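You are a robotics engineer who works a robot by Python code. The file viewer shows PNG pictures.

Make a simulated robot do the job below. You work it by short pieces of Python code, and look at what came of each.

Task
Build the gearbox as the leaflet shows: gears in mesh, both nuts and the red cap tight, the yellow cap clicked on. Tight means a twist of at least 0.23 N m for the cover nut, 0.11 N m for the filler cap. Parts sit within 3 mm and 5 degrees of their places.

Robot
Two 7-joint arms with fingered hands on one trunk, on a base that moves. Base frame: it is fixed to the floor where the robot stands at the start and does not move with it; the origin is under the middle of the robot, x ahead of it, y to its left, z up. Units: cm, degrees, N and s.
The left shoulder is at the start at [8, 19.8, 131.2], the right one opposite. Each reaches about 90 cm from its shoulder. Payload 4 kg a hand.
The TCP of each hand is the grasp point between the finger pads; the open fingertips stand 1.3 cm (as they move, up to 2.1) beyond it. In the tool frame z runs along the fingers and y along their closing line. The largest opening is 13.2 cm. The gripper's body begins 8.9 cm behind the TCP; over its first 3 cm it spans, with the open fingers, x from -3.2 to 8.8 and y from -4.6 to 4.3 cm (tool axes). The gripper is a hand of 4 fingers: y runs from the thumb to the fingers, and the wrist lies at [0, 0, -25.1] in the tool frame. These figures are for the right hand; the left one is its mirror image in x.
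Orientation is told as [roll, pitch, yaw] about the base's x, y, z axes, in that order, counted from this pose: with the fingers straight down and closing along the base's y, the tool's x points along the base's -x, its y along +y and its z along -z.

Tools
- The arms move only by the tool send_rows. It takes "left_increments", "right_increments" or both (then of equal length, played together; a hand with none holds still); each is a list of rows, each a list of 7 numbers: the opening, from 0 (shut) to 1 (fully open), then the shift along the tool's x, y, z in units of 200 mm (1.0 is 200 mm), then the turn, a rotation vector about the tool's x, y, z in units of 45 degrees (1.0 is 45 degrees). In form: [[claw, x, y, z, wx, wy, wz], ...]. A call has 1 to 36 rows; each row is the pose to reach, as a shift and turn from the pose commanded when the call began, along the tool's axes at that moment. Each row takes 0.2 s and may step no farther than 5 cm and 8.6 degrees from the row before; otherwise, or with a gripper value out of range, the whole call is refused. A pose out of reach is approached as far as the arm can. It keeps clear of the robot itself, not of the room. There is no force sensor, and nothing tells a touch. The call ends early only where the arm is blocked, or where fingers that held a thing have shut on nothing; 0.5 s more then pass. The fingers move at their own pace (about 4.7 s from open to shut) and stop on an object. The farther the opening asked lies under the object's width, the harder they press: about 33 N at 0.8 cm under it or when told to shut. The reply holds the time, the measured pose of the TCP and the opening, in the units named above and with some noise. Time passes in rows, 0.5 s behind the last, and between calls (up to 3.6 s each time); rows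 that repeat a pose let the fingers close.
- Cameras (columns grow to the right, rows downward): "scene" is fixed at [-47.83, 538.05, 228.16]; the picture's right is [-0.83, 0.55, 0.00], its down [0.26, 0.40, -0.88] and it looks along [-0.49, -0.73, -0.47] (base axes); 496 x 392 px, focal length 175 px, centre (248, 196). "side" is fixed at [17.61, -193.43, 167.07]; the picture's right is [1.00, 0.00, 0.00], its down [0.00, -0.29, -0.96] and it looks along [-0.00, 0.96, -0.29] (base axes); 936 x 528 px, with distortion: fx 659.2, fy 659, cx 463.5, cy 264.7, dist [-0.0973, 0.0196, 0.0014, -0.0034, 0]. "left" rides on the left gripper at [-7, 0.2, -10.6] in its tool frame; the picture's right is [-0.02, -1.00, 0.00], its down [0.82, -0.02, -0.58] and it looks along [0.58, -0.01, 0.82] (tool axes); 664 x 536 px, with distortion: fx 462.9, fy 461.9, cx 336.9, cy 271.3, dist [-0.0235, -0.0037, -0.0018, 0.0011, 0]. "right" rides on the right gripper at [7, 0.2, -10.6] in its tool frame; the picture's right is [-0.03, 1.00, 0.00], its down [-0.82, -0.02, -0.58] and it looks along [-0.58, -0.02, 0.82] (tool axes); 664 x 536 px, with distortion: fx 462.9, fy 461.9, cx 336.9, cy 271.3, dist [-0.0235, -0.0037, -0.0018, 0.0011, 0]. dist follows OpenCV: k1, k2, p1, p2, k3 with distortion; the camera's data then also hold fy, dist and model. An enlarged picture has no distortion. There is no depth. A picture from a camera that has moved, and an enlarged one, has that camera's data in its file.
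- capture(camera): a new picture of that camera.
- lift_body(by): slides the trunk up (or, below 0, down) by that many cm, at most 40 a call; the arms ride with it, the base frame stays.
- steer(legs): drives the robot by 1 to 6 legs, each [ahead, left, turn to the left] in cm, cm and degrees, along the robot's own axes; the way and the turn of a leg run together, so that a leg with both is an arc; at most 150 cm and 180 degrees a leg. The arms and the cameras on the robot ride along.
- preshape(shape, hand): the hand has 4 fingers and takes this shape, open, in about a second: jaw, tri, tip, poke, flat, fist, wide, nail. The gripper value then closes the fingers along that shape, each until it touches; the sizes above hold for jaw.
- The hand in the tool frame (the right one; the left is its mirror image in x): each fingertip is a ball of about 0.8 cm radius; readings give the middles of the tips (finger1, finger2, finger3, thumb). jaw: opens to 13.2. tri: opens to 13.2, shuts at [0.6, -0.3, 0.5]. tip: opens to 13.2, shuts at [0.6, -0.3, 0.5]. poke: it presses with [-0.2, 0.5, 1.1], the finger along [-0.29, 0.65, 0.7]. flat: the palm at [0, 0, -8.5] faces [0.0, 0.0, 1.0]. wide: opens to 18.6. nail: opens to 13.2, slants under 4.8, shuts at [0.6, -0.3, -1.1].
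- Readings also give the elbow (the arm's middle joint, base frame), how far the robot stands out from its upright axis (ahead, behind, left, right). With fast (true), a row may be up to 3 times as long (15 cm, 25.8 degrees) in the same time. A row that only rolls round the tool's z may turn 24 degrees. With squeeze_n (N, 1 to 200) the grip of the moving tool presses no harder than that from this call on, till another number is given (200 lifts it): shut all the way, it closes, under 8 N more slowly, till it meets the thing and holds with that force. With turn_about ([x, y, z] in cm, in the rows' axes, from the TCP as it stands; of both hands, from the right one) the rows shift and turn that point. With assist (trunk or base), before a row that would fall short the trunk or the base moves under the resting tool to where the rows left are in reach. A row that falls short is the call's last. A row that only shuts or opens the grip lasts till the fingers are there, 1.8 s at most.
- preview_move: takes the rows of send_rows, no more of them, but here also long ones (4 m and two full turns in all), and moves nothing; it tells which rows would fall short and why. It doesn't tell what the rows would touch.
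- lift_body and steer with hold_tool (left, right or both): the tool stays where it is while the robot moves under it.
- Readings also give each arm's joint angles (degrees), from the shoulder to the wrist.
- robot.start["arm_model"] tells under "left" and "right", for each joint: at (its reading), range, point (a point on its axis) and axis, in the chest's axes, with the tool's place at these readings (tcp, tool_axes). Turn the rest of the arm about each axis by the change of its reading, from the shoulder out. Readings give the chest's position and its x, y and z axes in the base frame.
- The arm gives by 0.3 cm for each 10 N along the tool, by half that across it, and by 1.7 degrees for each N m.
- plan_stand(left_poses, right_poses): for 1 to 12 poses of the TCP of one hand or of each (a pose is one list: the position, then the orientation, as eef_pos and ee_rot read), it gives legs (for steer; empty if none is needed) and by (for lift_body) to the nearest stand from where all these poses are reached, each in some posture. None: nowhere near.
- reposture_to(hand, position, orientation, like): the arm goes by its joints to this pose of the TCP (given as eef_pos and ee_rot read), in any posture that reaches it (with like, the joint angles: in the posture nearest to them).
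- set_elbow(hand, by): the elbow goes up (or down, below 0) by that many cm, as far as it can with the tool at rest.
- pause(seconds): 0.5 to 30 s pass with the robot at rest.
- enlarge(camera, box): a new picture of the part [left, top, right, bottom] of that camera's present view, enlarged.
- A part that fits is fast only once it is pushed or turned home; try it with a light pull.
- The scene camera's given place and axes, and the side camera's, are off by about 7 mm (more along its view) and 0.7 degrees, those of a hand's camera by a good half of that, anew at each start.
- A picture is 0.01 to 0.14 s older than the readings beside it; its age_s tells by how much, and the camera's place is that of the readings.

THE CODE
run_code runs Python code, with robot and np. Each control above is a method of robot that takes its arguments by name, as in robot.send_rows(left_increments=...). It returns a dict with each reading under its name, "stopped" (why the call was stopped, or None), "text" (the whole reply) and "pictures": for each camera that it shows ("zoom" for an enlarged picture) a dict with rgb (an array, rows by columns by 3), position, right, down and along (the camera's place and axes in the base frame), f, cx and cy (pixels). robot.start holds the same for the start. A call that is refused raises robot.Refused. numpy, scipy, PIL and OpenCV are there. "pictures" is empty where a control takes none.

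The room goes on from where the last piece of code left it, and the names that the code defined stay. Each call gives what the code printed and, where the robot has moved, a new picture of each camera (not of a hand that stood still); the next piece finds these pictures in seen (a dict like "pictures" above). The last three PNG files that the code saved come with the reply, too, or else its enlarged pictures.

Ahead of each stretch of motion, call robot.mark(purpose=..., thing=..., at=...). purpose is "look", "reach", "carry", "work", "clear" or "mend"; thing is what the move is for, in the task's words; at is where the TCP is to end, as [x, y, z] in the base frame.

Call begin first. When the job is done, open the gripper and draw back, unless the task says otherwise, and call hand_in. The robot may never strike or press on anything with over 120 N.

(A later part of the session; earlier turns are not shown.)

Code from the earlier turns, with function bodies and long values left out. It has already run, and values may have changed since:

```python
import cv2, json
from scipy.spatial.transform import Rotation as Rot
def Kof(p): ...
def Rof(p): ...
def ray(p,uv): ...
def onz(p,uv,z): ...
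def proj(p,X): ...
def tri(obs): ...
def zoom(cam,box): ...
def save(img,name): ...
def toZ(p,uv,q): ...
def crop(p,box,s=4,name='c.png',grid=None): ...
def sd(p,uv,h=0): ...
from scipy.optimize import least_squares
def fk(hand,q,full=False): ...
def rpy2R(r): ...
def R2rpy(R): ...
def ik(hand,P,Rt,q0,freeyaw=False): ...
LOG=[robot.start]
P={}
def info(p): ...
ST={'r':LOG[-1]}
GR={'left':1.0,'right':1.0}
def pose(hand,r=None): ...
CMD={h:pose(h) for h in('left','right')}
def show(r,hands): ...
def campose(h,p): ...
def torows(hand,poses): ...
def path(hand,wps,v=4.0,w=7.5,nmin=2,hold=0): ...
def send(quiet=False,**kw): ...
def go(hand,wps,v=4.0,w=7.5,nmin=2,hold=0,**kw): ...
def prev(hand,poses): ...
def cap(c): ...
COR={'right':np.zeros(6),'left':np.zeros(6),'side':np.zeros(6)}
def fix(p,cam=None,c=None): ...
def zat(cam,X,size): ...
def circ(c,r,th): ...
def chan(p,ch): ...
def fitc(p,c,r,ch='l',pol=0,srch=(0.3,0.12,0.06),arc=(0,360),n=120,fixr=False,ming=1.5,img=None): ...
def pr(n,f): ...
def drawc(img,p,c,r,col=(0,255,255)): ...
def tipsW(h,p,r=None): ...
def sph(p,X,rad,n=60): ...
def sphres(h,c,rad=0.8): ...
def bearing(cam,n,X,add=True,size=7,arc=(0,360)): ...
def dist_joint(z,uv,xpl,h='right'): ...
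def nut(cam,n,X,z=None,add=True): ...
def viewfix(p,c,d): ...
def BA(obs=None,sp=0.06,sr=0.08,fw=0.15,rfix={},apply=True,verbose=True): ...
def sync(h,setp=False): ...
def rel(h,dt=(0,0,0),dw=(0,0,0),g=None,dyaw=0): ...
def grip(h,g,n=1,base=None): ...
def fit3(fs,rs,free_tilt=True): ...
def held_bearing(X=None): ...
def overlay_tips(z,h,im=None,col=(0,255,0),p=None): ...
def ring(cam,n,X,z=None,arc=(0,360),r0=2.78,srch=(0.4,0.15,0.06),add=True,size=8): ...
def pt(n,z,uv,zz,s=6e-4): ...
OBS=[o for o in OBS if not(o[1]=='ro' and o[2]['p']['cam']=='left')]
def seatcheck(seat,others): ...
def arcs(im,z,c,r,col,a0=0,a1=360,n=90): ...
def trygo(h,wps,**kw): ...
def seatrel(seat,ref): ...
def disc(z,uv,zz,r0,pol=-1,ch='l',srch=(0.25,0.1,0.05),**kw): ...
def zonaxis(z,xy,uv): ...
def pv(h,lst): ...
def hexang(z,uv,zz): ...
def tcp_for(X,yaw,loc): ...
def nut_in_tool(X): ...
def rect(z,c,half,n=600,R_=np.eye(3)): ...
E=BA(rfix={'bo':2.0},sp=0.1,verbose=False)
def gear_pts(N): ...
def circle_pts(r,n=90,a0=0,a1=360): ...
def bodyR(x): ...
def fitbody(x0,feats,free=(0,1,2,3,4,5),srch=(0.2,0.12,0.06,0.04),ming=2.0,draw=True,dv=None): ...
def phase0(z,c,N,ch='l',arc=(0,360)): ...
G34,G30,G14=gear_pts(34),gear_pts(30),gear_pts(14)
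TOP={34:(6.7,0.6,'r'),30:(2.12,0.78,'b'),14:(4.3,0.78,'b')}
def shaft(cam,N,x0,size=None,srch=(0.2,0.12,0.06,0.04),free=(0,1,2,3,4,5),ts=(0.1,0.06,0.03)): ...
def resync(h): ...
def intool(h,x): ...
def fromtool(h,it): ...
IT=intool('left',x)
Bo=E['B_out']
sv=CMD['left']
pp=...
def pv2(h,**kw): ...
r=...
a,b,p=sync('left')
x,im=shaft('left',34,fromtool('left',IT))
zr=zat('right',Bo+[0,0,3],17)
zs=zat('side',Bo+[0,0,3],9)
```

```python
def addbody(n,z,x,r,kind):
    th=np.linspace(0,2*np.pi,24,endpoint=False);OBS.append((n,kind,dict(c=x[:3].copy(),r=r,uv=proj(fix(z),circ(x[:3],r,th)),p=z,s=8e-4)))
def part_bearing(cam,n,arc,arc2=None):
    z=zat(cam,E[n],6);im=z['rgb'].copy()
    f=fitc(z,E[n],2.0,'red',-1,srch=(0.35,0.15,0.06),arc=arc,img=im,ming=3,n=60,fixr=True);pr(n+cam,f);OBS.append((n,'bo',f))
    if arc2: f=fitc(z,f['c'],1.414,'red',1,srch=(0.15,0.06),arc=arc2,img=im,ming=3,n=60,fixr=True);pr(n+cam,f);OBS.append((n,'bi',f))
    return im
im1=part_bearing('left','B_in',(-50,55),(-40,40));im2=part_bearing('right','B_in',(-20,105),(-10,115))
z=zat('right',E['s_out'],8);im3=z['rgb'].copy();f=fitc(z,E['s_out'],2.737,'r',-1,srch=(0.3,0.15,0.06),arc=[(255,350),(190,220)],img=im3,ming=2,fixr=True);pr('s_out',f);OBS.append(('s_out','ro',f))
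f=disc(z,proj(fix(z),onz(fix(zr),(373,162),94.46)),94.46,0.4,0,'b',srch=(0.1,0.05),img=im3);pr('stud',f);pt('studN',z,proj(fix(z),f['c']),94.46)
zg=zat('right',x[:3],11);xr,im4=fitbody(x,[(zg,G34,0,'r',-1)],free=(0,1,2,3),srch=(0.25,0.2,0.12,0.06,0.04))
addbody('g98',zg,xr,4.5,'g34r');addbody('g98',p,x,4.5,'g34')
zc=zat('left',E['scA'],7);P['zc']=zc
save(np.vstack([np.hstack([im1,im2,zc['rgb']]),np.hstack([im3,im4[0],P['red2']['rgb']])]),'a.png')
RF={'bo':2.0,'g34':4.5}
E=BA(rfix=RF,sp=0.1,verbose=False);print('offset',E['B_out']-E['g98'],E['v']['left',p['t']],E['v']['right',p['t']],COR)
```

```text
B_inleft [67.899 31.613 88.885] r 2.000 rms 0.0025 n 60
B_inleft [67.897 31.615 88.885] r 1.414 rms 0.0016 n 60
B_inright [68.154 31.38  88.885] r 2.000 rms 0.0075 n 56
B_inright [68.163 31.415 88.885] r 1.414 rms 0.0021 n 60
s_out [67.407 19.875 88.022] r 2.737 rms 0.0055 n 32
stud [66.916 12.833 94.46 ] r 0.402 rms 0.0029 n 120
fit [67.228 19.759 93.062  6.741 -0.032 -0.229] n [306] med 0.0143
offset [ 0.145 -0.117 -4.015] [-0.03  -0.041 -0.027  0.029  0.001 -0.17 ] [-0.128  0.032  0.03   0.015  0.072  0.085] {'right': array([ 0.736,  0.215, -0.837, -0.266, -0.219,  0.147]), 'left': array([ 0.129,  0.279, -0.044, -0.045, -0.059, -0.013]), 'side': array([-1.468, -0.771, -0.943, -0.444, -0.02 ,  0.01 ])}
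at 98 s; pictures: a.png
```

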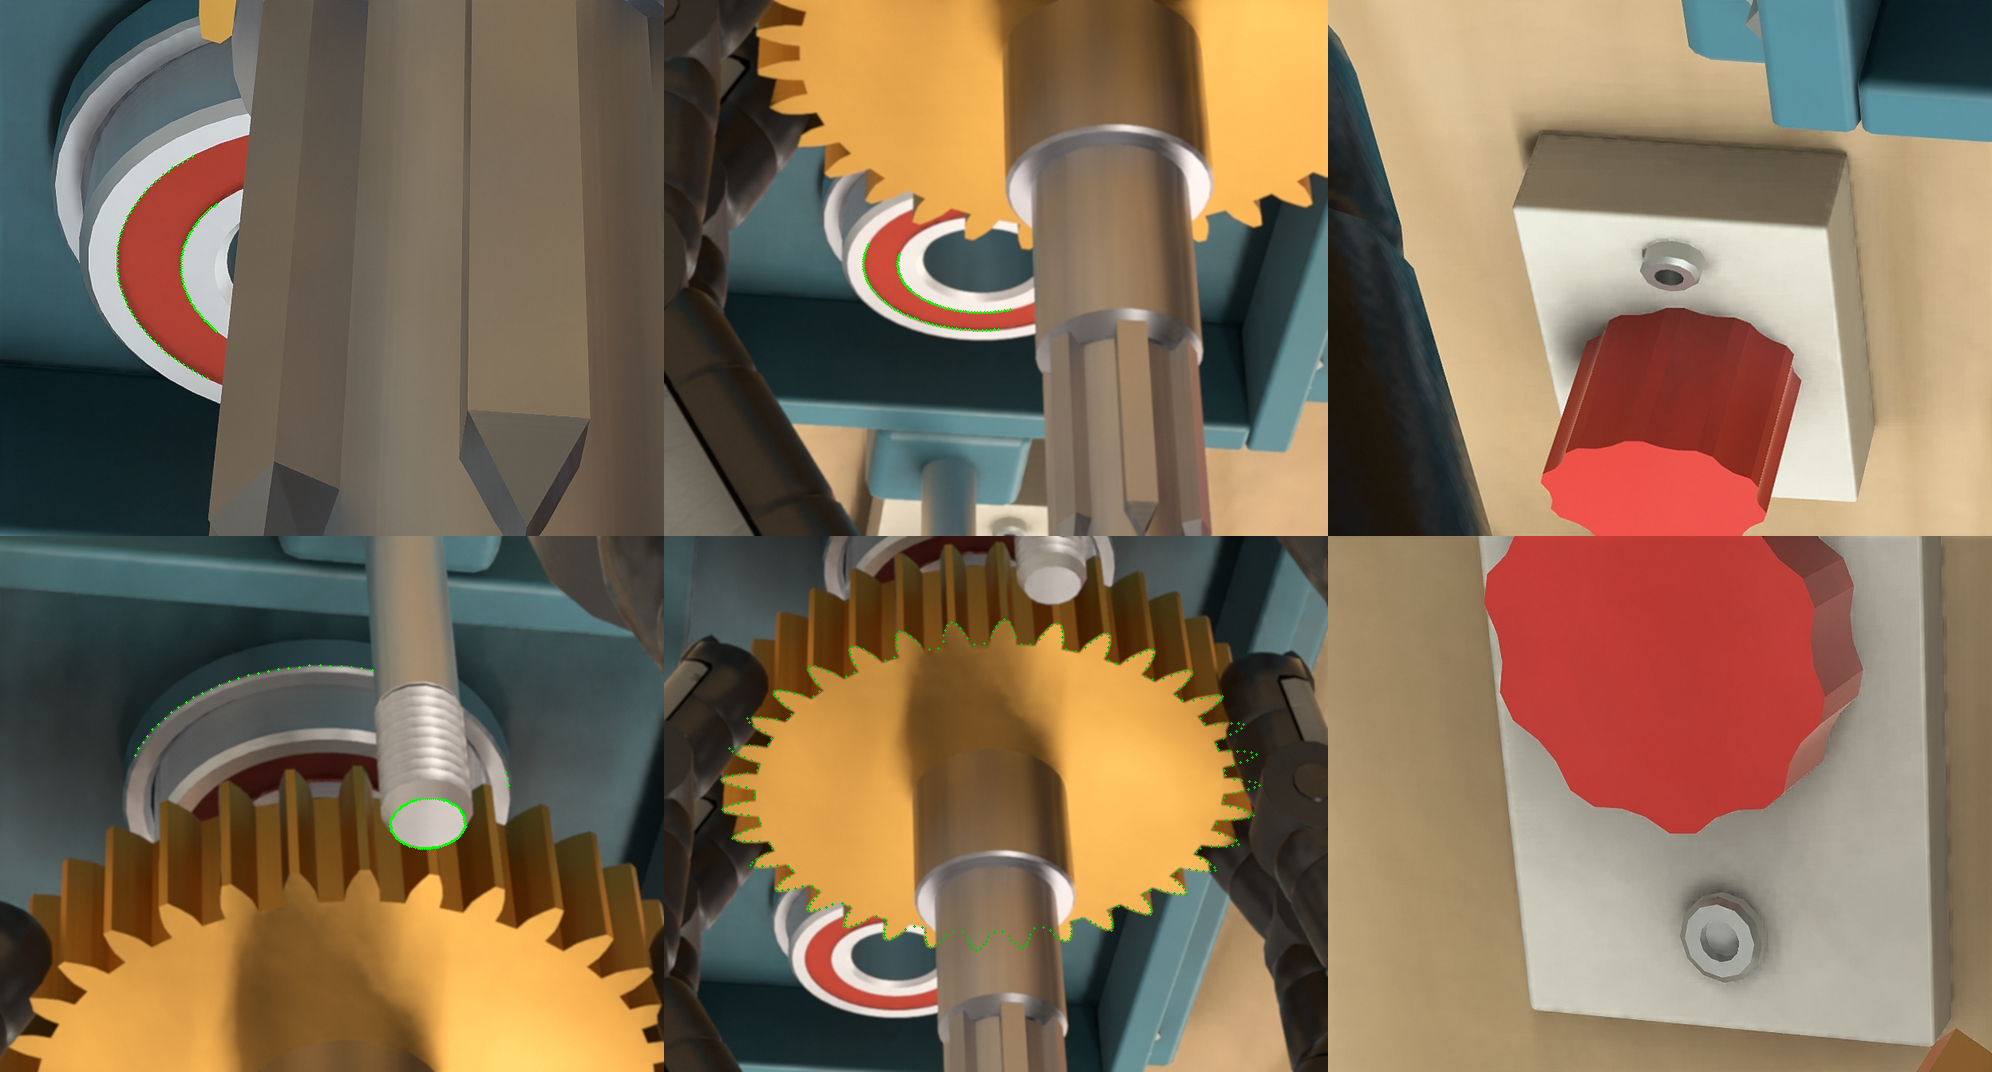

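```python
pt('scA',zc,(341,276),86.35)
r=go('left',[rel('left',dw=(0.13,-0.1,-0.55)),rel('left',dw=(0.13,-0.1,-1.75))],v=0.45,hold=1)
a,b,p=sync('left');x,im=shaft('left',34,fromtool('left',IT));save(im,'a.png')
zr=zat('right',Bo+[0,0,2],17);zs=zat('side',Bo+[0,0,3],9);save(np.hstack([zr['rgb'][:526],zs['rgb'][:526]]),'b.png')
```

```text
t 99.8 stopped None chest [28.93, 27.1, 140.9] [0.0025, -0.0009, 1.0]
left [67.12, 19.79, 90.82] [0.2, 0.2, -88.4] w 7.34 q [-38.7, -23.5, 74.3, 43.2, 37.9, -115.0, 82.1]
   cmd [67.227 19.85  90.95 ] [  0.    -0.25 -88.5 ] tips [[-1.74, 4.41, 0.52], [1.8, 4.35, 0.45], [1.78, -4.5, 0.58], [-1.76, -4.54, 0.51]]
sync left cam [67.161 20.07  90.793] [  0.298   0.034 -88.412] read [67.12 19.79 90.82] cam-cmd [-0.066  0.22  -0.157]
fit [67.107 20.054 91.054  6.886  0.003 -0.289] n [308] med 0.0107
fit [67.103 20.057 91.047  6.606  0.045 -0.409] n [303, 89] med 0.0058
   in tool [-0.011 -0.057 -0.254]
at 100 s; pictures: scene, left, side, a.png, b.png
```

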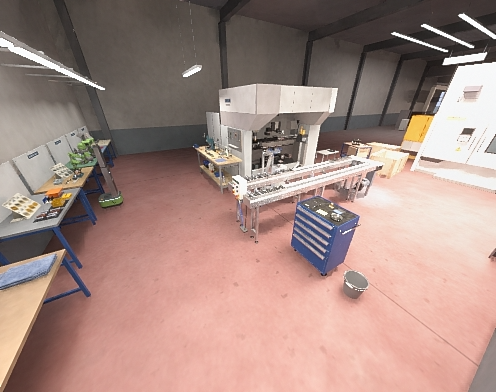

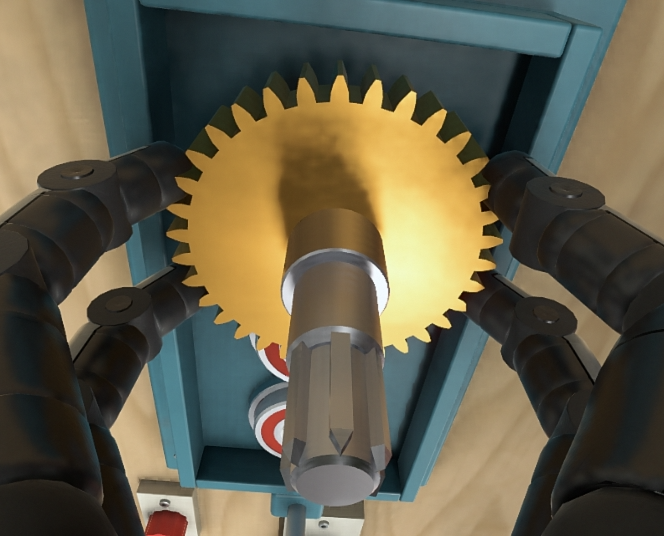

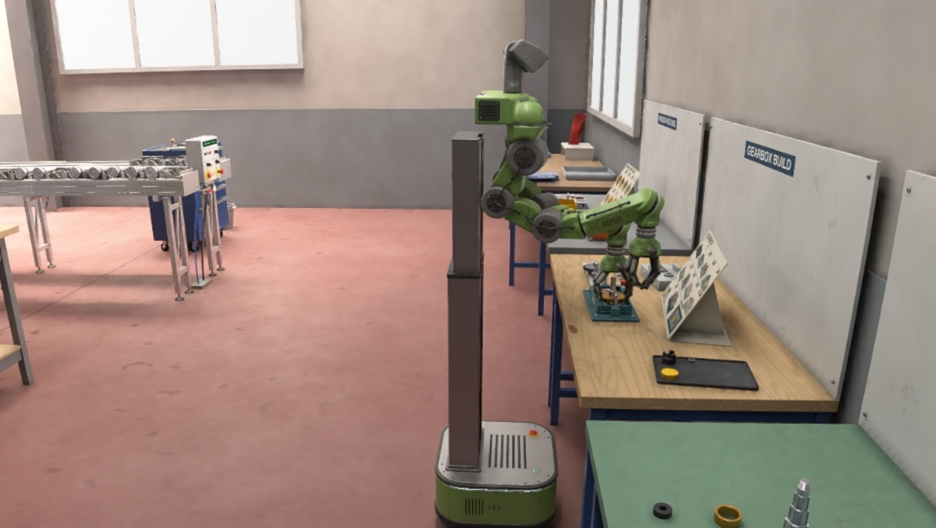

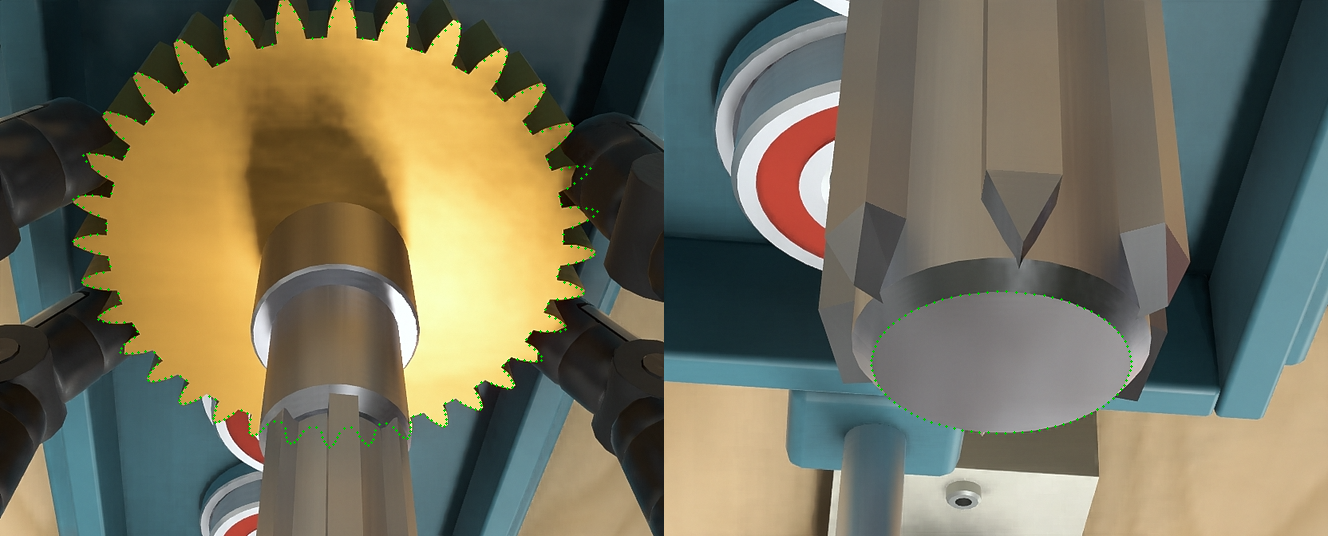

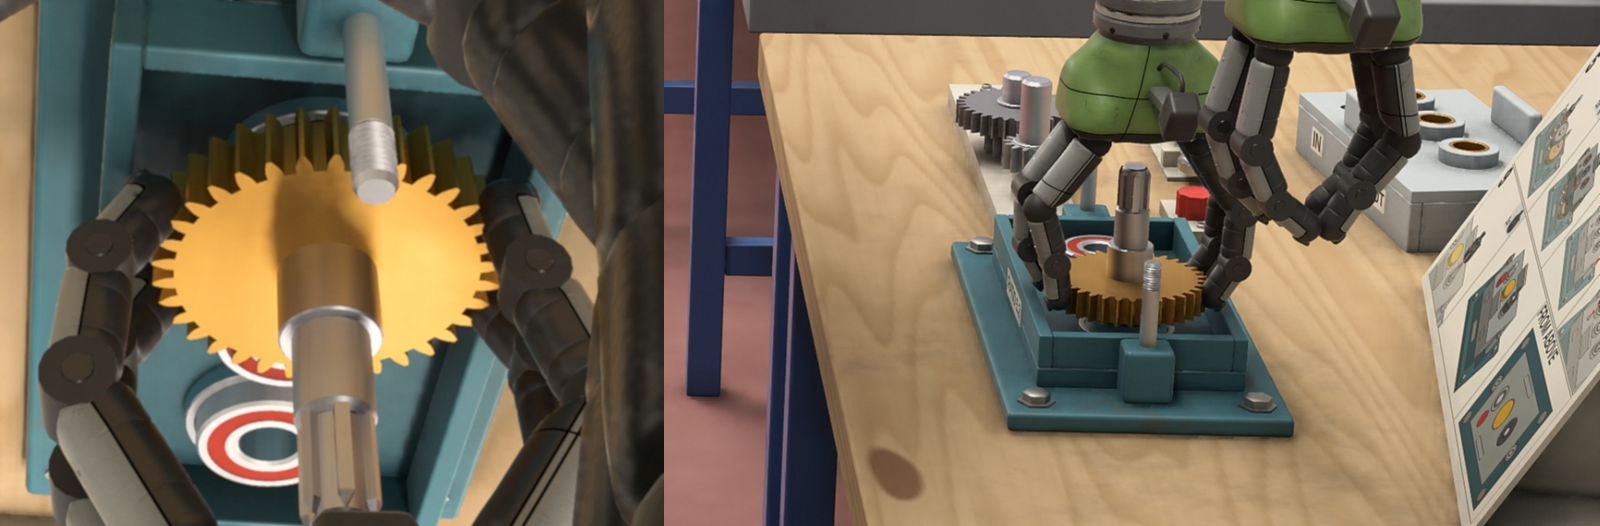

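```python
p1=path('left',[rel('left',dw=(0,0,-0.3))],nmin=2,hold=1)
r=send(left=p1)
x,im=shaft('left',34,fromtool('left',IT))
robot.mark(purpose='clear',thing='output shaft',at=[67.1,19.95,91])
r=go('left',[rel('left',dw=(0,0,0.1),g=7.6),rel('left',dw=(0,0,0.35),g=9.2)],nmin=4,hold=2)
x,im=shaft('left',34,np.r_[x[:2],90.8,x[3:]],srch=(0.25,0.2,0.12,0.06));
zr=zat('right',Bo+[0,0,2],17);save(np.hstack([im,zr['rgb']]),'a.png')
```

```text
t 100.6 stopped None chest [28.9, 27.1, 140.9] [0.0023, -0.0009, 1.0]
left [67.18, 19.84, 90.56] [0.1, 0.1, -88.4] w 7.35 q [-38.6, -23.1, 73.7, 43.0, 37.7, -114.5, 81.7]
   cmd [67.227 19.85  90.65 ] [  0.    -0.25 -88.5 ] tips [[-1.74, 4.41, 0.52], [1.8, 4.35, 0.45], [1.79, -4.63, 0.49], [-1.76, -4.54, 0.51]]
fit [67.048 19.923 90.829  6.937 -0.092 -0.146] n [308] med 0.0103
fit [67.045 19.926 90.822  6.642 -0.05  -0.272] n [304, 87] med 0.0060
   in tool [-0.01  -0.061 -0.253]
t 102.6 stopped None chest [28.83, 27.2, 140.87] [0.0015, -0.0008, 1.0]
left [67.16, 19.77, 90.91] [0.1, 0.1, -88.4] w 9.43 q [-38.5, -23.3, 74.3, 43.0, 38.0, -115.0, 81.9]
   cmd [67.227 19.85  91.   ] [  0.    -0.25 -88.5 ] tips [[-1.82, 5.52, 0.56], [1.84, 5.38, 0.62], [1.86, -5.44, 0.66], [-1.75, -5.42, 0.52]]
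fit [67.137 19.998 90.86   6.437 -0.082  0.019] n [335] med 0.0115
fit [67.138 20.005 90.847  6.368 -0.028  0.049] n [327, 85] med 0.0063
   in tool [-0.049  0.029  0.104]
at 103 s; pictures: scene, left, side, a.png
```

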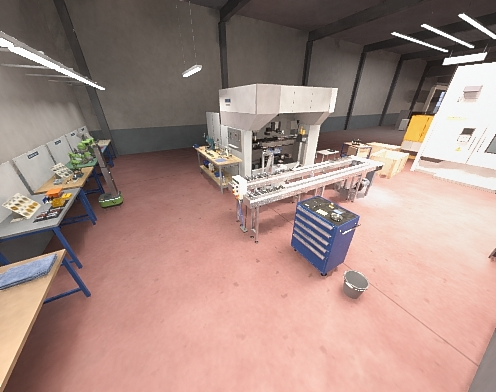

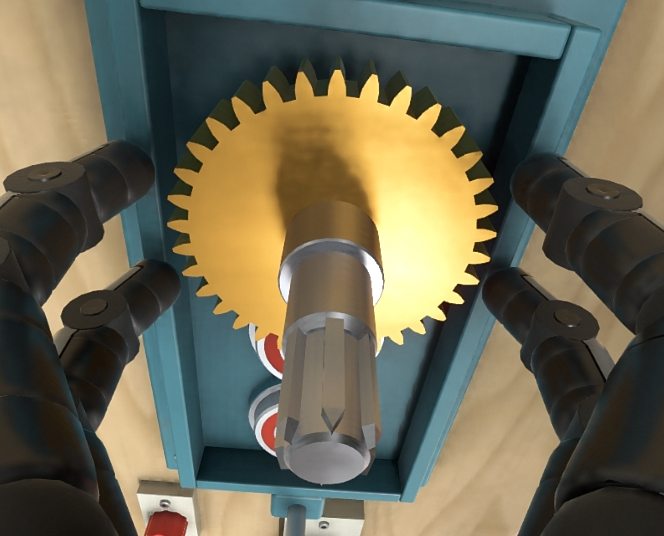

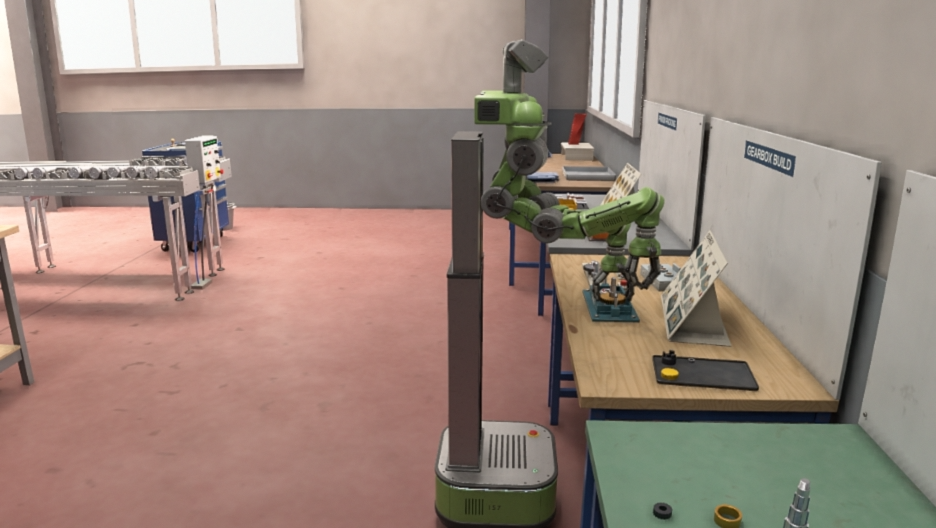

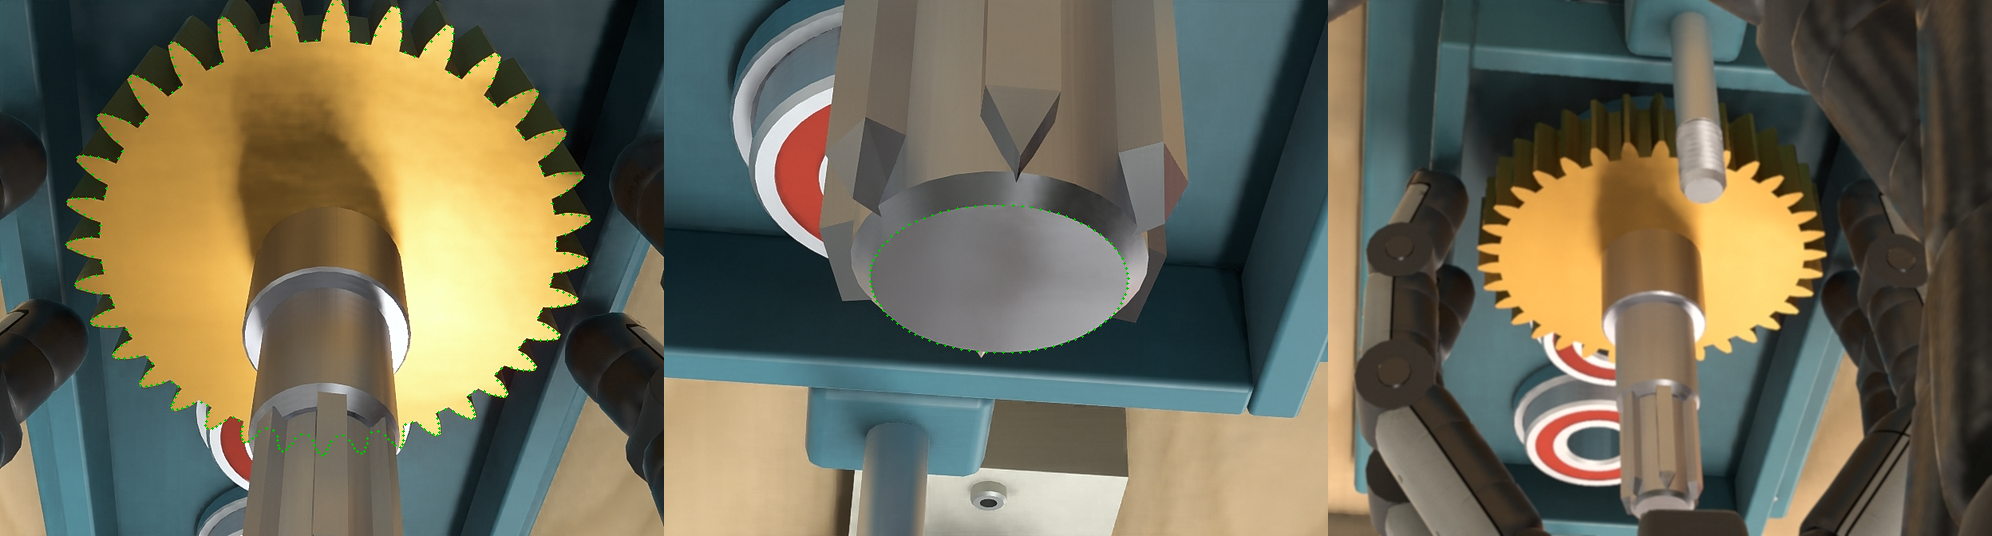

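```python
XO=x.copy();addbody('G_out',sync('left')[2],x,4.5,'g34');part_bearing('left','B_in',(-50,50))
robot.mark(purpose='reach',thing='middle shaft',at=[67.37,57.02,90.1])
c=CMD['left'][0]
r=trygo('left',[(c+[0.2,2.5,7.5],[0,-0.2,-88.5],9.2),([74,34,100],[0,-0.1,-88],8.8),([76,46,99.5],[0,0,-88],None),([72.5,55.5,97.5],[0.1,0,-87.5],8.6)],hold=1)
if r['stopped']: resync('left');resync('right')
print(r['left_elbow'])
q=np.array(r['left_joint angles']);Pc,Rc=fk('left',q)
def chest(X):
    r=ST['r'];return np.array(r['chest axes'])@(np.array(X)-r['chest position'])
def ik_j3(h,Pw,yaw,j3,q0):
    Rt=np.array(ST['r']['chest axes'])@rpy2R([0,0,yaw]);Pc=chest(Pw)
    def f(q):
        p,r=fk(h,q);return np.r_[p-Pc,30*Rot.from_matrix(r@Rt.T).as_rotvec(),q[2]-j3]
    s=least_squares(f,q0);pts=fk(h,s.x,True)[2];return s.x.round(0),pts[2].round(1),pts[3].round(1)
for X in(CMD['left'][0],[67.4,57,90],[68.6,48,94]):
    for j3 in(85,65,45,25):print(X,ik_j3('left',X,-87.5,j3,q))
```

```text
sync left cam [67.107 20.054 90.95 ] [  0.247   0.008 -88.288] read [67.16 19.77 90.91] cam-cmd [-0.12   0.204 -0.05 ]
B_inleft [67.852 31.649 88.896] r 2.000 rms 0.0024 n 58
14 rows every row is in reach
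left fingertips at the last pose, as now bent (base frame): [[78.1, 53.9, 97.0], [77.9, 57.5, 97.0], [67.1, 57.0, 97.0], [67.2, 53.4, 97.0]]
t 106.1 stopped None chest [28.68, 27.08, 140.8] [0.0015, 0.0, 1.0]
left [72.55, 55.45, 97.61] [0.0, 0.3, -87.5] w 8.77 q [18.2, -34.9, 83.4, 56.3, 48.2, -132.2, 36.4]
   cmd [72.5 55.5 97.5] [  0.1   0.  -87.5] tips [[-1.79, 5.05, 0.58], [1.82, 5.03, 0.61], [1.85, -5.12, 0.6], [-1.83, -5.16, 0.48]]
[43.07, 47.43, 118.33]
[72.5 55.5 97.5] (array([  19.,  -35.,   85.,   53.,   47., -130.,   35.]), array([ -1.4,  16.6, -13.7]), array([ 13. ,  21.4, -21.7]))
[72.5 55.5 97.5] (array([  19.,  -25.,   65.,   71.,   57., -144.,   45.]), array([  0.9,  17.4, -15.1]), array([ 13.7,  21.7, -25.7]))
[72.5 55.5 97.5] (array([  19.,  -15.,   45.,   87.,   71., -161.,   59.]), array([  3.7,  18.3, -16.2]), array([ 14.7,  22. , -28.9]))
[72.5 55.5 97.5] (array([  19.,   -5.,   25.,  101.,   90., -180.,   78.]), array([  6.4,  19.2, -16.7]), array([ 15.1,  22.2, -31.2]))
[67.4, 57, 90] (array([  24.,  -47.,   85.,   52.,   36., -110.,   18.]), array([ -3.4,  14.8, -11.5]), array([  8.8,  20.1, -22.4]))
[67.4, 57, 90] (array([  24.,  -37.,   65.,   70.,   42., -122.,   24.]), array([ -1.5,  15.6, -13.4]), array([  8.6,  20. , -26.5]))
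[67.4, 57, 90] (array([  24.,  -27.,   45.,   86.,   48., -132.,   31.]), array([  0.8,  16.7, -15. ]), array([  8.9,  20.2, -29.8]))
[67.4, 57, 90] (array([  24.,  -16.,   25.,  100.,   54., -140.,   36.]), array([  3.5,  17.8, -16.1]), array([  9.2,  20.3, -32.1]))
[68.6, 48, 94] (array([   7.,  -49.,   85.,   62.,   42., -122.,   41.]), array([ -4.8,  18.1, -11.1]), array([  8. ,  19.7, -22.4]))
[68.6, 48, 94] (array([   7.,  -38.,   65.,   78.,   50., -134.,   49.]), array([ -2.4,  18.4, -13.3]), array([  8.4,  19.8, -26.5]))
[68.6, 48, 94] (array([   7.,  -26.,   45.,   93.,   59., -146.,   58.]), array([  0.4,  18.8, -15. ]), array([  9.1,  19.8, -29.8]))
[68.6, 48, 94] (array([   7.,  -15.,   25.,  107.,   69., -159.,   68.]), array([  3.4,  19.1, -16.2]), array([  9.9,  19.9, -32.1]))
at 106 s; pictures: scene, left, side, 577_zoom.png
```

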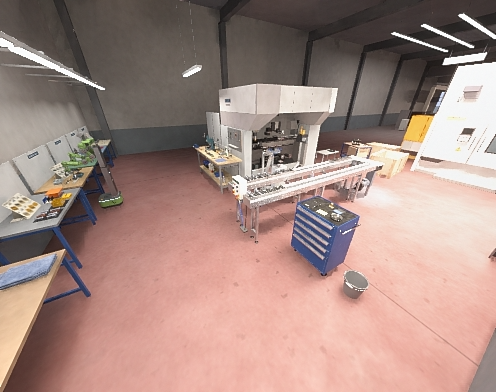

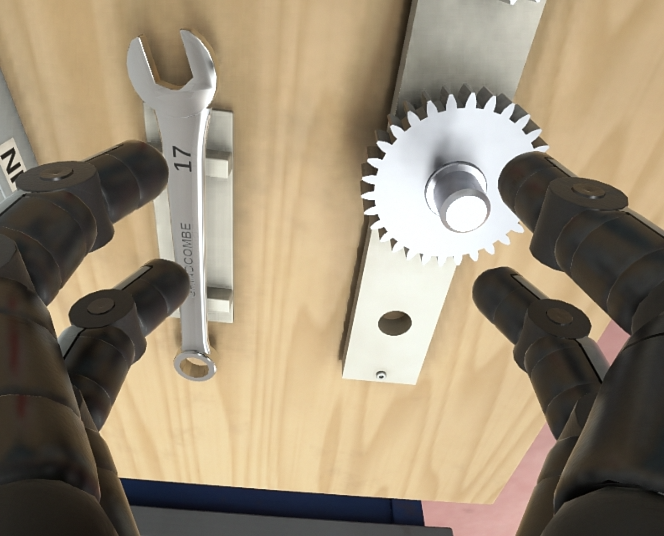

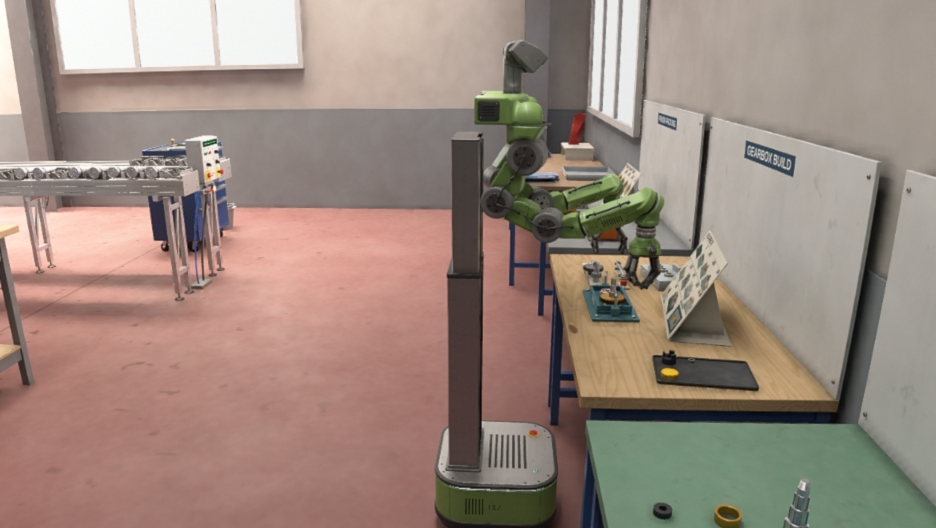

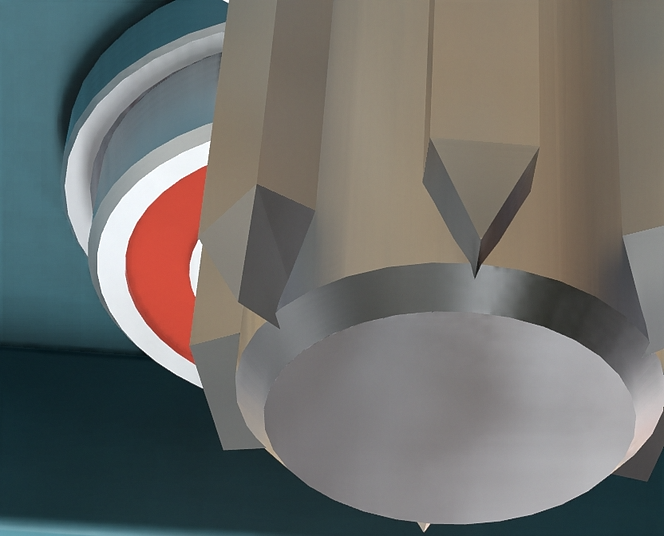

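```python
r=robot.set_elbow(hand='left',by=-6);LOG.append(r);ST['r']=r;show(r,['left'])
a,b,p=sync('left');xm,im=shaft('left',30,[67.37,57.02,90.3,-3.5,0,0])
tg=CMD['left'][0]+(xm[:3]+[0,0,-0.2]-a);yw=R2rpy(CMD['left'][1])[2]+(xm[3]+6-90-R2rpy(b)[2])
r=trygo('left',[(tg+[0.3,-0.1,3.8],[0.1,0,yw],8.6),(tg,[0.1,0,yw],8.6)],v=2.2,hold=2)
if r['stopped']: resync('left');resync('right')
a,b,p=sync('left');x,im=shaft('left',30,xm);save(im,'a.png')
```

```text
t 107.2 stopped None chest [28.73, 27.26, 140.39] [0.0015, -0.0001, 1.0]
left [72.72, 55.28, 97.65] [0.0, 0.3, -87.5] w 8.77 q [18.0, -34.4, 82.8, 57.1, 49.0, -133.4, 37.4]
   cmd [72.5 55.5 97.5] [  0.1   0.  -87.5] tips [[-1.79, 5.05, 0.58], [1.82, 5.03, 0.61], [1.85, -5.12, 0.6], [-1.83, -5.16, 0.48]]
sync left cam [72.634 55.398 97.581] [  0.175   0.176 -87.482] read [72.72 55.28 97.65] cam-cmd [ 0.134 -0.102  0.081]
fit [67.356 56.887 90.367 -3.385 -0.309  0.209] n [277] med 0.0103
fit [67.359 56.874 90.392 -3.439 -0.438 -0.085] n [276, 90] med 0.0076
   in tool [ 1.684 -5.226  7.178]
8 rows every row is in reach
left fingertips at the last pose, as now bent (base frame): [[72.5, 55.4, 89.6], [72.3, 59.0, 89.6], [62.1, 58.5, 89.6], [62.3, 54.9, 89.7]]
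t 108.9 stopped None chest [28.74, 27.09, 140.05] [0.0012, -0.0001, 1.0]
left [67.38, 56.94, 90.29] [0.1, 0.2, -87.5] w 8.77 q [23.4, -41.3, 71.5, 67.9, 41.4, -121.0, 24.3]
   cmd [67.226 56.976 90.111] [  0.1     0.    -87.457] tips [[-1.79, 5.05, 0.58], [1.82, 5.03, 0.61], [1.85, -5.12, 0.6], [-1.83, -5.16, 0.48]]
sync left cam [67.334 57.071 90.189] [  0.248   0.24  -87.463] read [67.38 56.94 90.29] cam-cmd [0.108 0.095 0.078]
fit [67.348 56.978 90.165 -3.324  0.132  0.427] n [297] med 0.0122
fit [67.345 56.967 90.193 -3.385 -0.563  0.171] n [276, 90] med 0.0072
   in tool [-0.104  0.006 -0.005]
at 109 s; pictures: scene, left, side, a.png
```

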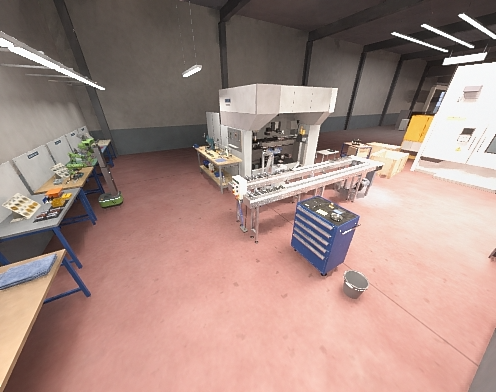

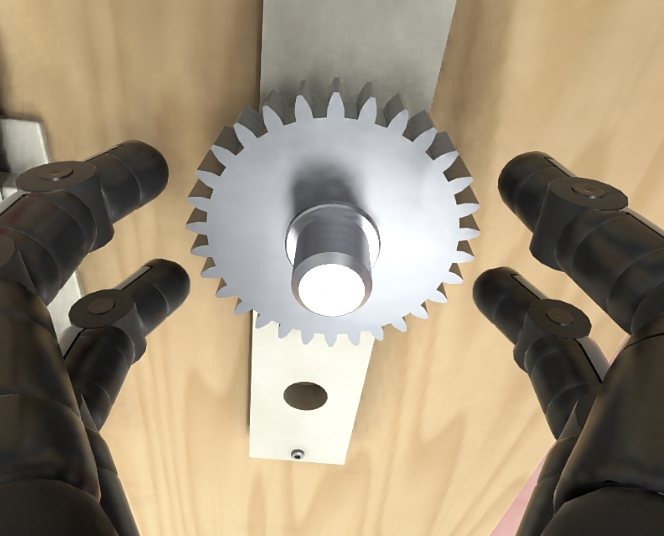

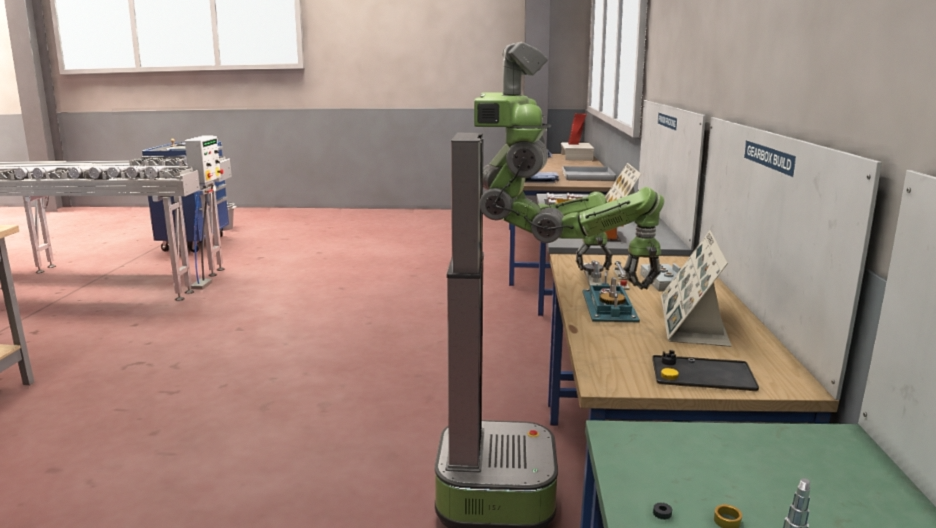

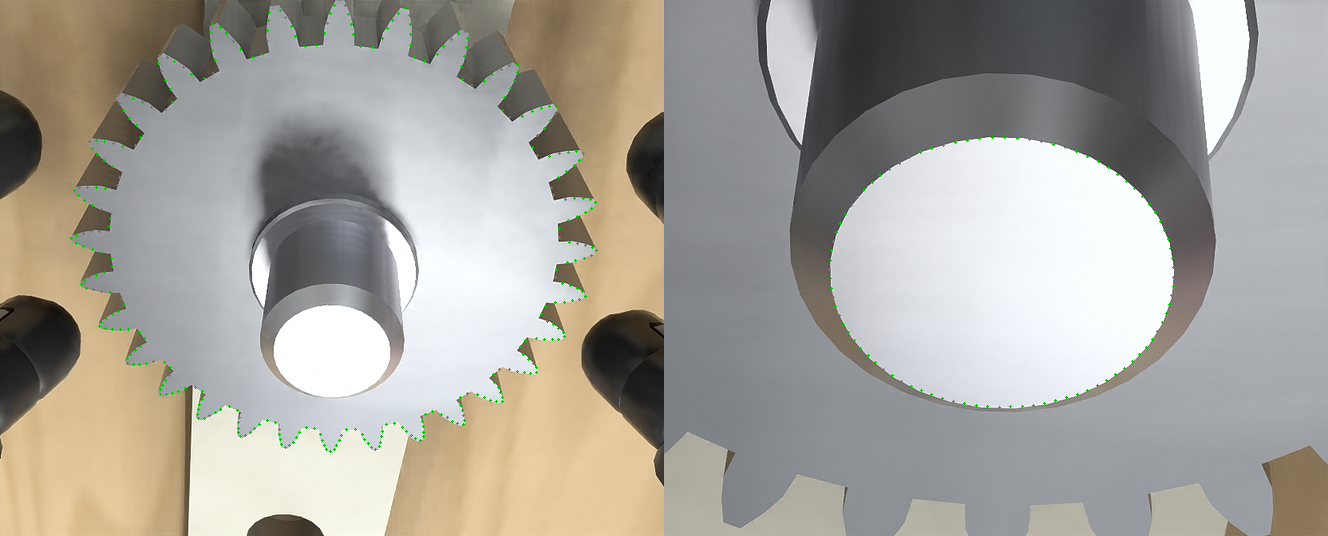

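```python
print(LOG[-2]['text'][-400:])
TOP[30]=(2.15,0.785,'b')
pp=path('left',[rel('left',(-0.1,0.02,0.22),g=8.0)],nmin=3)
r=send(left=pp+grip('left',5.0,2,pp[-1]),squeeze_n=33)
x,im=shaft('left',30,x);IT=intool('left',x)
if not r['stopped'] and abs(IT[0][0])<0.12 and IT[0][2]<-0.05:
    robot.mark(purpose='carry',thing='middle shaft',at=[67.5,26,92.3])
    r=go('left',[rel('left',dw=(0,0,2.2))],v=0.6)
    if r['stopped']: resync('left');resync('right')
    x,im2=shaft('left',30,fromtool('left',IT),srch=(0.25,0.2,0.12,0.06));IT=intool('left',x);im=np.vstack([im,im2])
save(im,'a.png')
```

```text
, 0.43], [-1.79, -1.4, 0.48], [1.76, -0.68, 0.41]]
right_joint angles: [11.7, -31.0, 86.0, 58.5, 118.4, 149.7, -81.6]
right_elbow: [41.83, 5.19, 119.2]
trunk travel left (down, up): [-81.7, 2.3]
robot x, y, heading: [28.54, 27.09, -3.6]
stands out: [49.8, 27.5, 36.8, 36.7]
chest position: [28.73, 27.26, 140.39]
chest axes: [[0.9979, -0.0644, -0.0015], [0.0644, 0.9979, 0.0], [0.0015, -0.0001, 1.0]]
t 110.8 stopped None chest [28.78, 27.13, 140.05] [0.0015, 0.0002, 1.0]
left [67.45, 56.88, 89.91] [0.2, 0.2, -87.5] w 6.22 q [23.2, -41.2, 71.0, 67.9, 40.9, -120.3, 24.0]
   cmd [67.251 56.877 89.891] [  0.1     0.    -87.457] tips [[-1.83, 3.9, 0.54], [1.78, 3.93, 0.51], [1.77, -3.9, 0.58], [-1.8, -3.94, 0.5]]
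fit [67.384 57.012 90.276 -3.621  0.128  0.225] n [294] med 0.0136
fit [67.385 57.019 90.258 -3.703 -0.332  0.203] n [273, 90] med 0.0084
   in tool [-0.007  0.019 -0.409]
t 112.3 stopped None chest [28.7, 27.18, 139.92] [0.0018, 0.0004, 1.0]
left [67.43, 56.85, 92.2] [0.2, 0.2, -87.5] w 6.22 q [23.1, -43.1, 75.0, 68.4, 43.4, -124.5, 26.5]
   cmd [67.251 56.877 92.091] [  0.1     0.    -87.457] tips [[-1.83, 3.9, 0.54], [1.78, 3.93, 0.51], [1.77, -3.9, 0.58], [-1.8, -3.94, 0.5]]
fit [67.469 57.001 92.539 -3.575  0.095  0.147] n [303] med 0.0135
fit [67.47  57.008 92.53  -3.745 -0.295  0.121] n [273, 90] med 0.0070
   in tool [-0.003  0.017 -0.375]
at 112 s; pictures: scene, left, side, a.png
```

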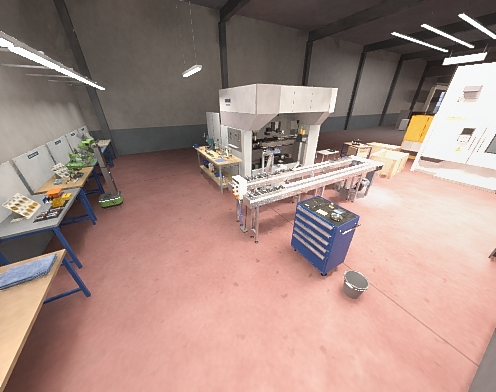

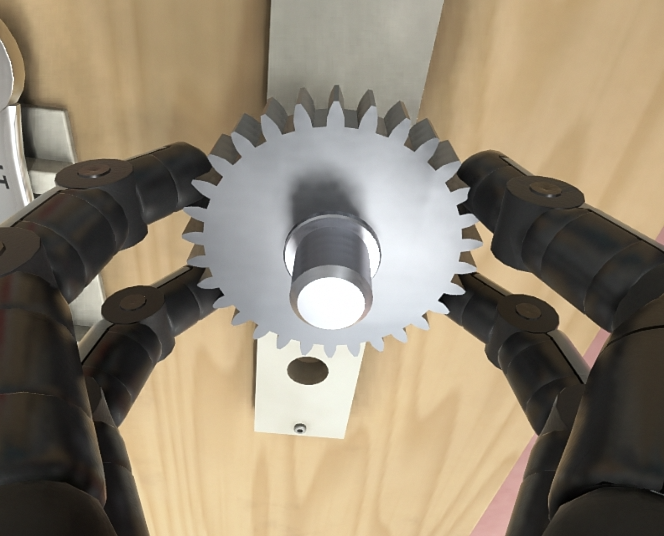

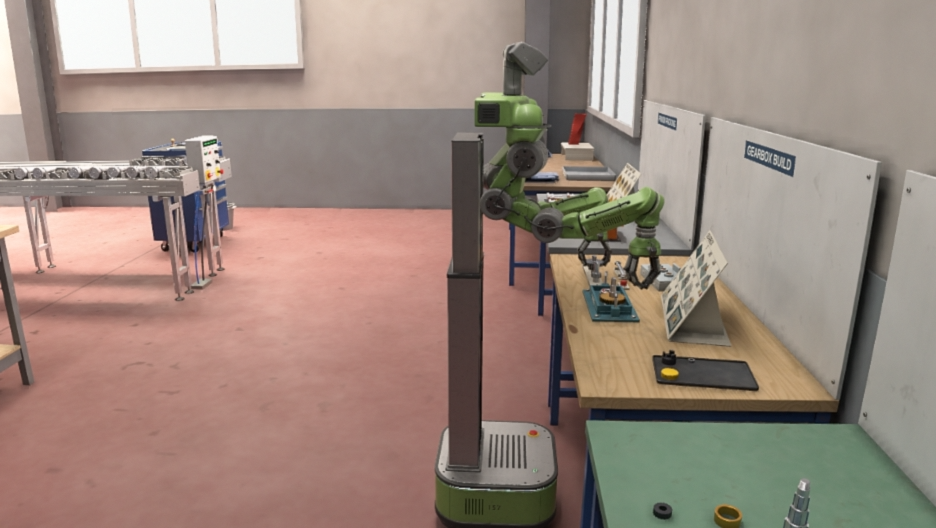

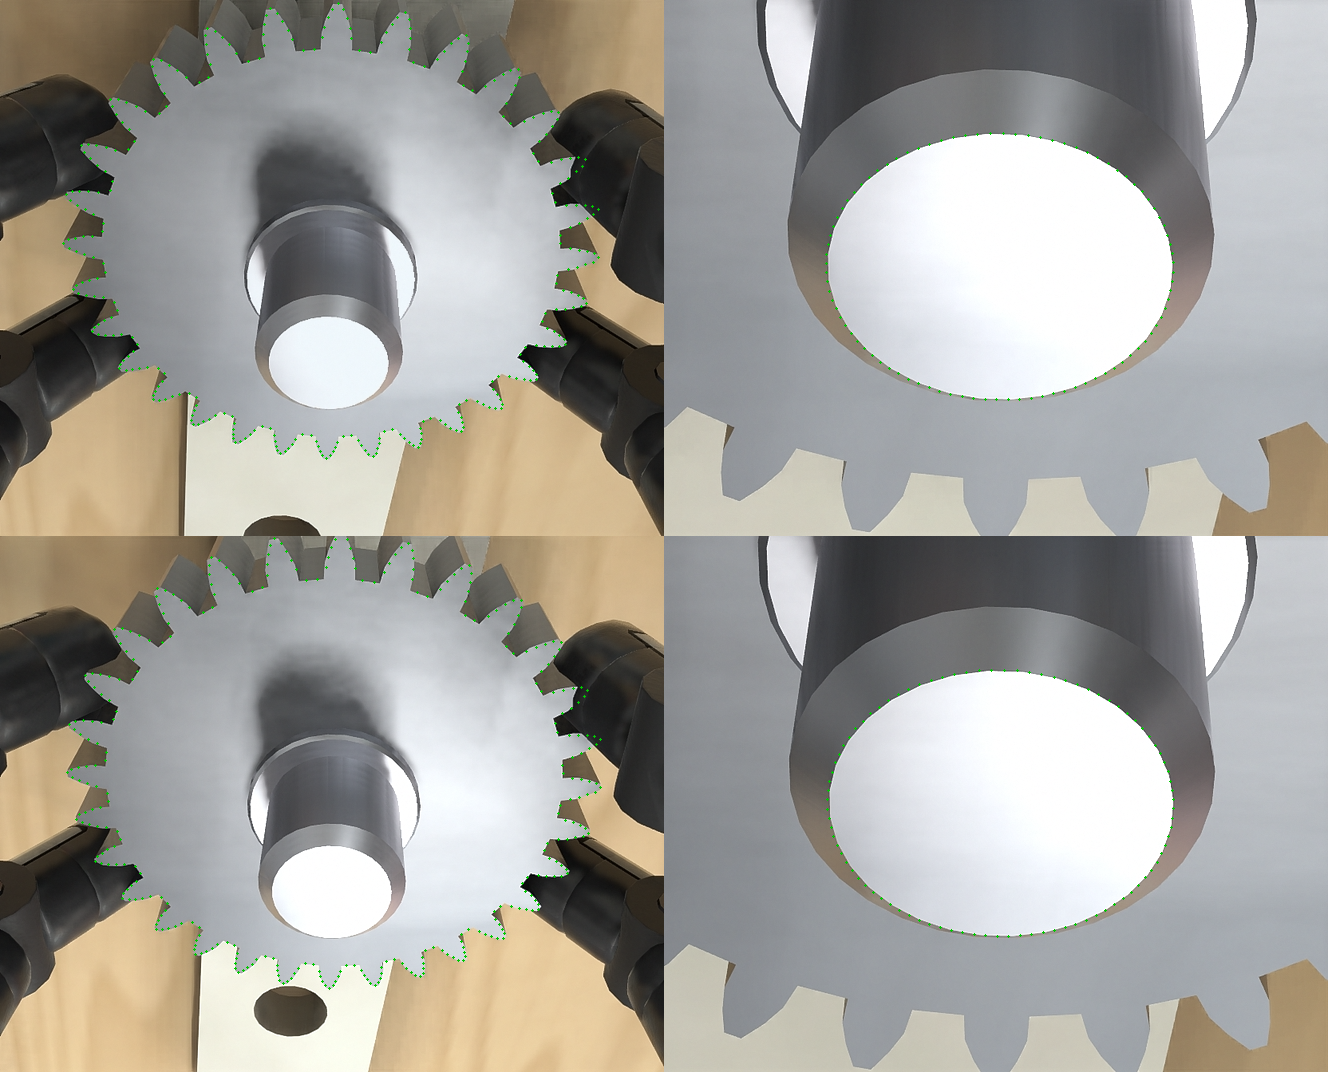

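```python
Bm=E['B_mid'];o=[0.15,-0.25,-87.1]
r=trygo('left',[([72.5,56.3,95],[0.1,0,-87.4],None),([77,46,97.5],o,None),([75.5,33,97.5],o,None),([Bm[0]+0.8,Bm[1]+0.5,96.5],o,None),([Bm[0]+0.1,Bm[1]-0.08,94.15],o,None)],v=3.3,hold=3)
if r['stopped']: resync('left');resync('right')
a,b,p=sync('left');x,im=shaft('left',30,fromtool('left',IT));save(im,'a.png')
zr=zat('right',Bm+[0,-2,3],17);zs=zat('side',Bm+[0,0,3],9);save(np.hstack([zr['rgb'][:526],zs['rgb'][:526]]),'b.png')
```

```text
19 rows every row is in reach
left fingertips at the last pose, as now bent (base frame): [[71.6, 24.3, 93.7], [71.4, 27.9, 93.7], [63.6, 27.5, 93.6], [63.8, 23.9, 93.6]]
t 116.3 stopped None chest [28.73, 27.1, 140.07] [0.0019, -0.0006, 1.0]
left [67.62, 25.85, 94.12] [0.3, 0.0, -87.4] w 6.22 q [-31.1, -37.0, 88.1, 46.5, 40.8, -120.2, 78.3]
   cmd [67.635 25.924 94.15 ] [  0.15  -0.25 -87.1 ] tips [[-1.83, 3.9, 0.54], [1.78, 3.93, 0.51], [1.77, -3.9, 0.58], [-1.8, -3.94, 0.5]]
sync left cam [67.656 26.007 94.079] [  0.466  -0.001 -87.378] read [67.62 25.85 94.12] cam-cmd [ 0.022  0.083 -0.071]
fit [67.677 26.001 94.464 -3.408 -0.248  0.028] n [318] med 0.0104
fit [67.672 26.006 94.458 -3.663 -0.334 -0.169] n [318, 90] med 0.0070
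   in tool [-0.002  0.019 -0.379]
at 116 s; pictures: scene, left, side, a.png, b.png
```

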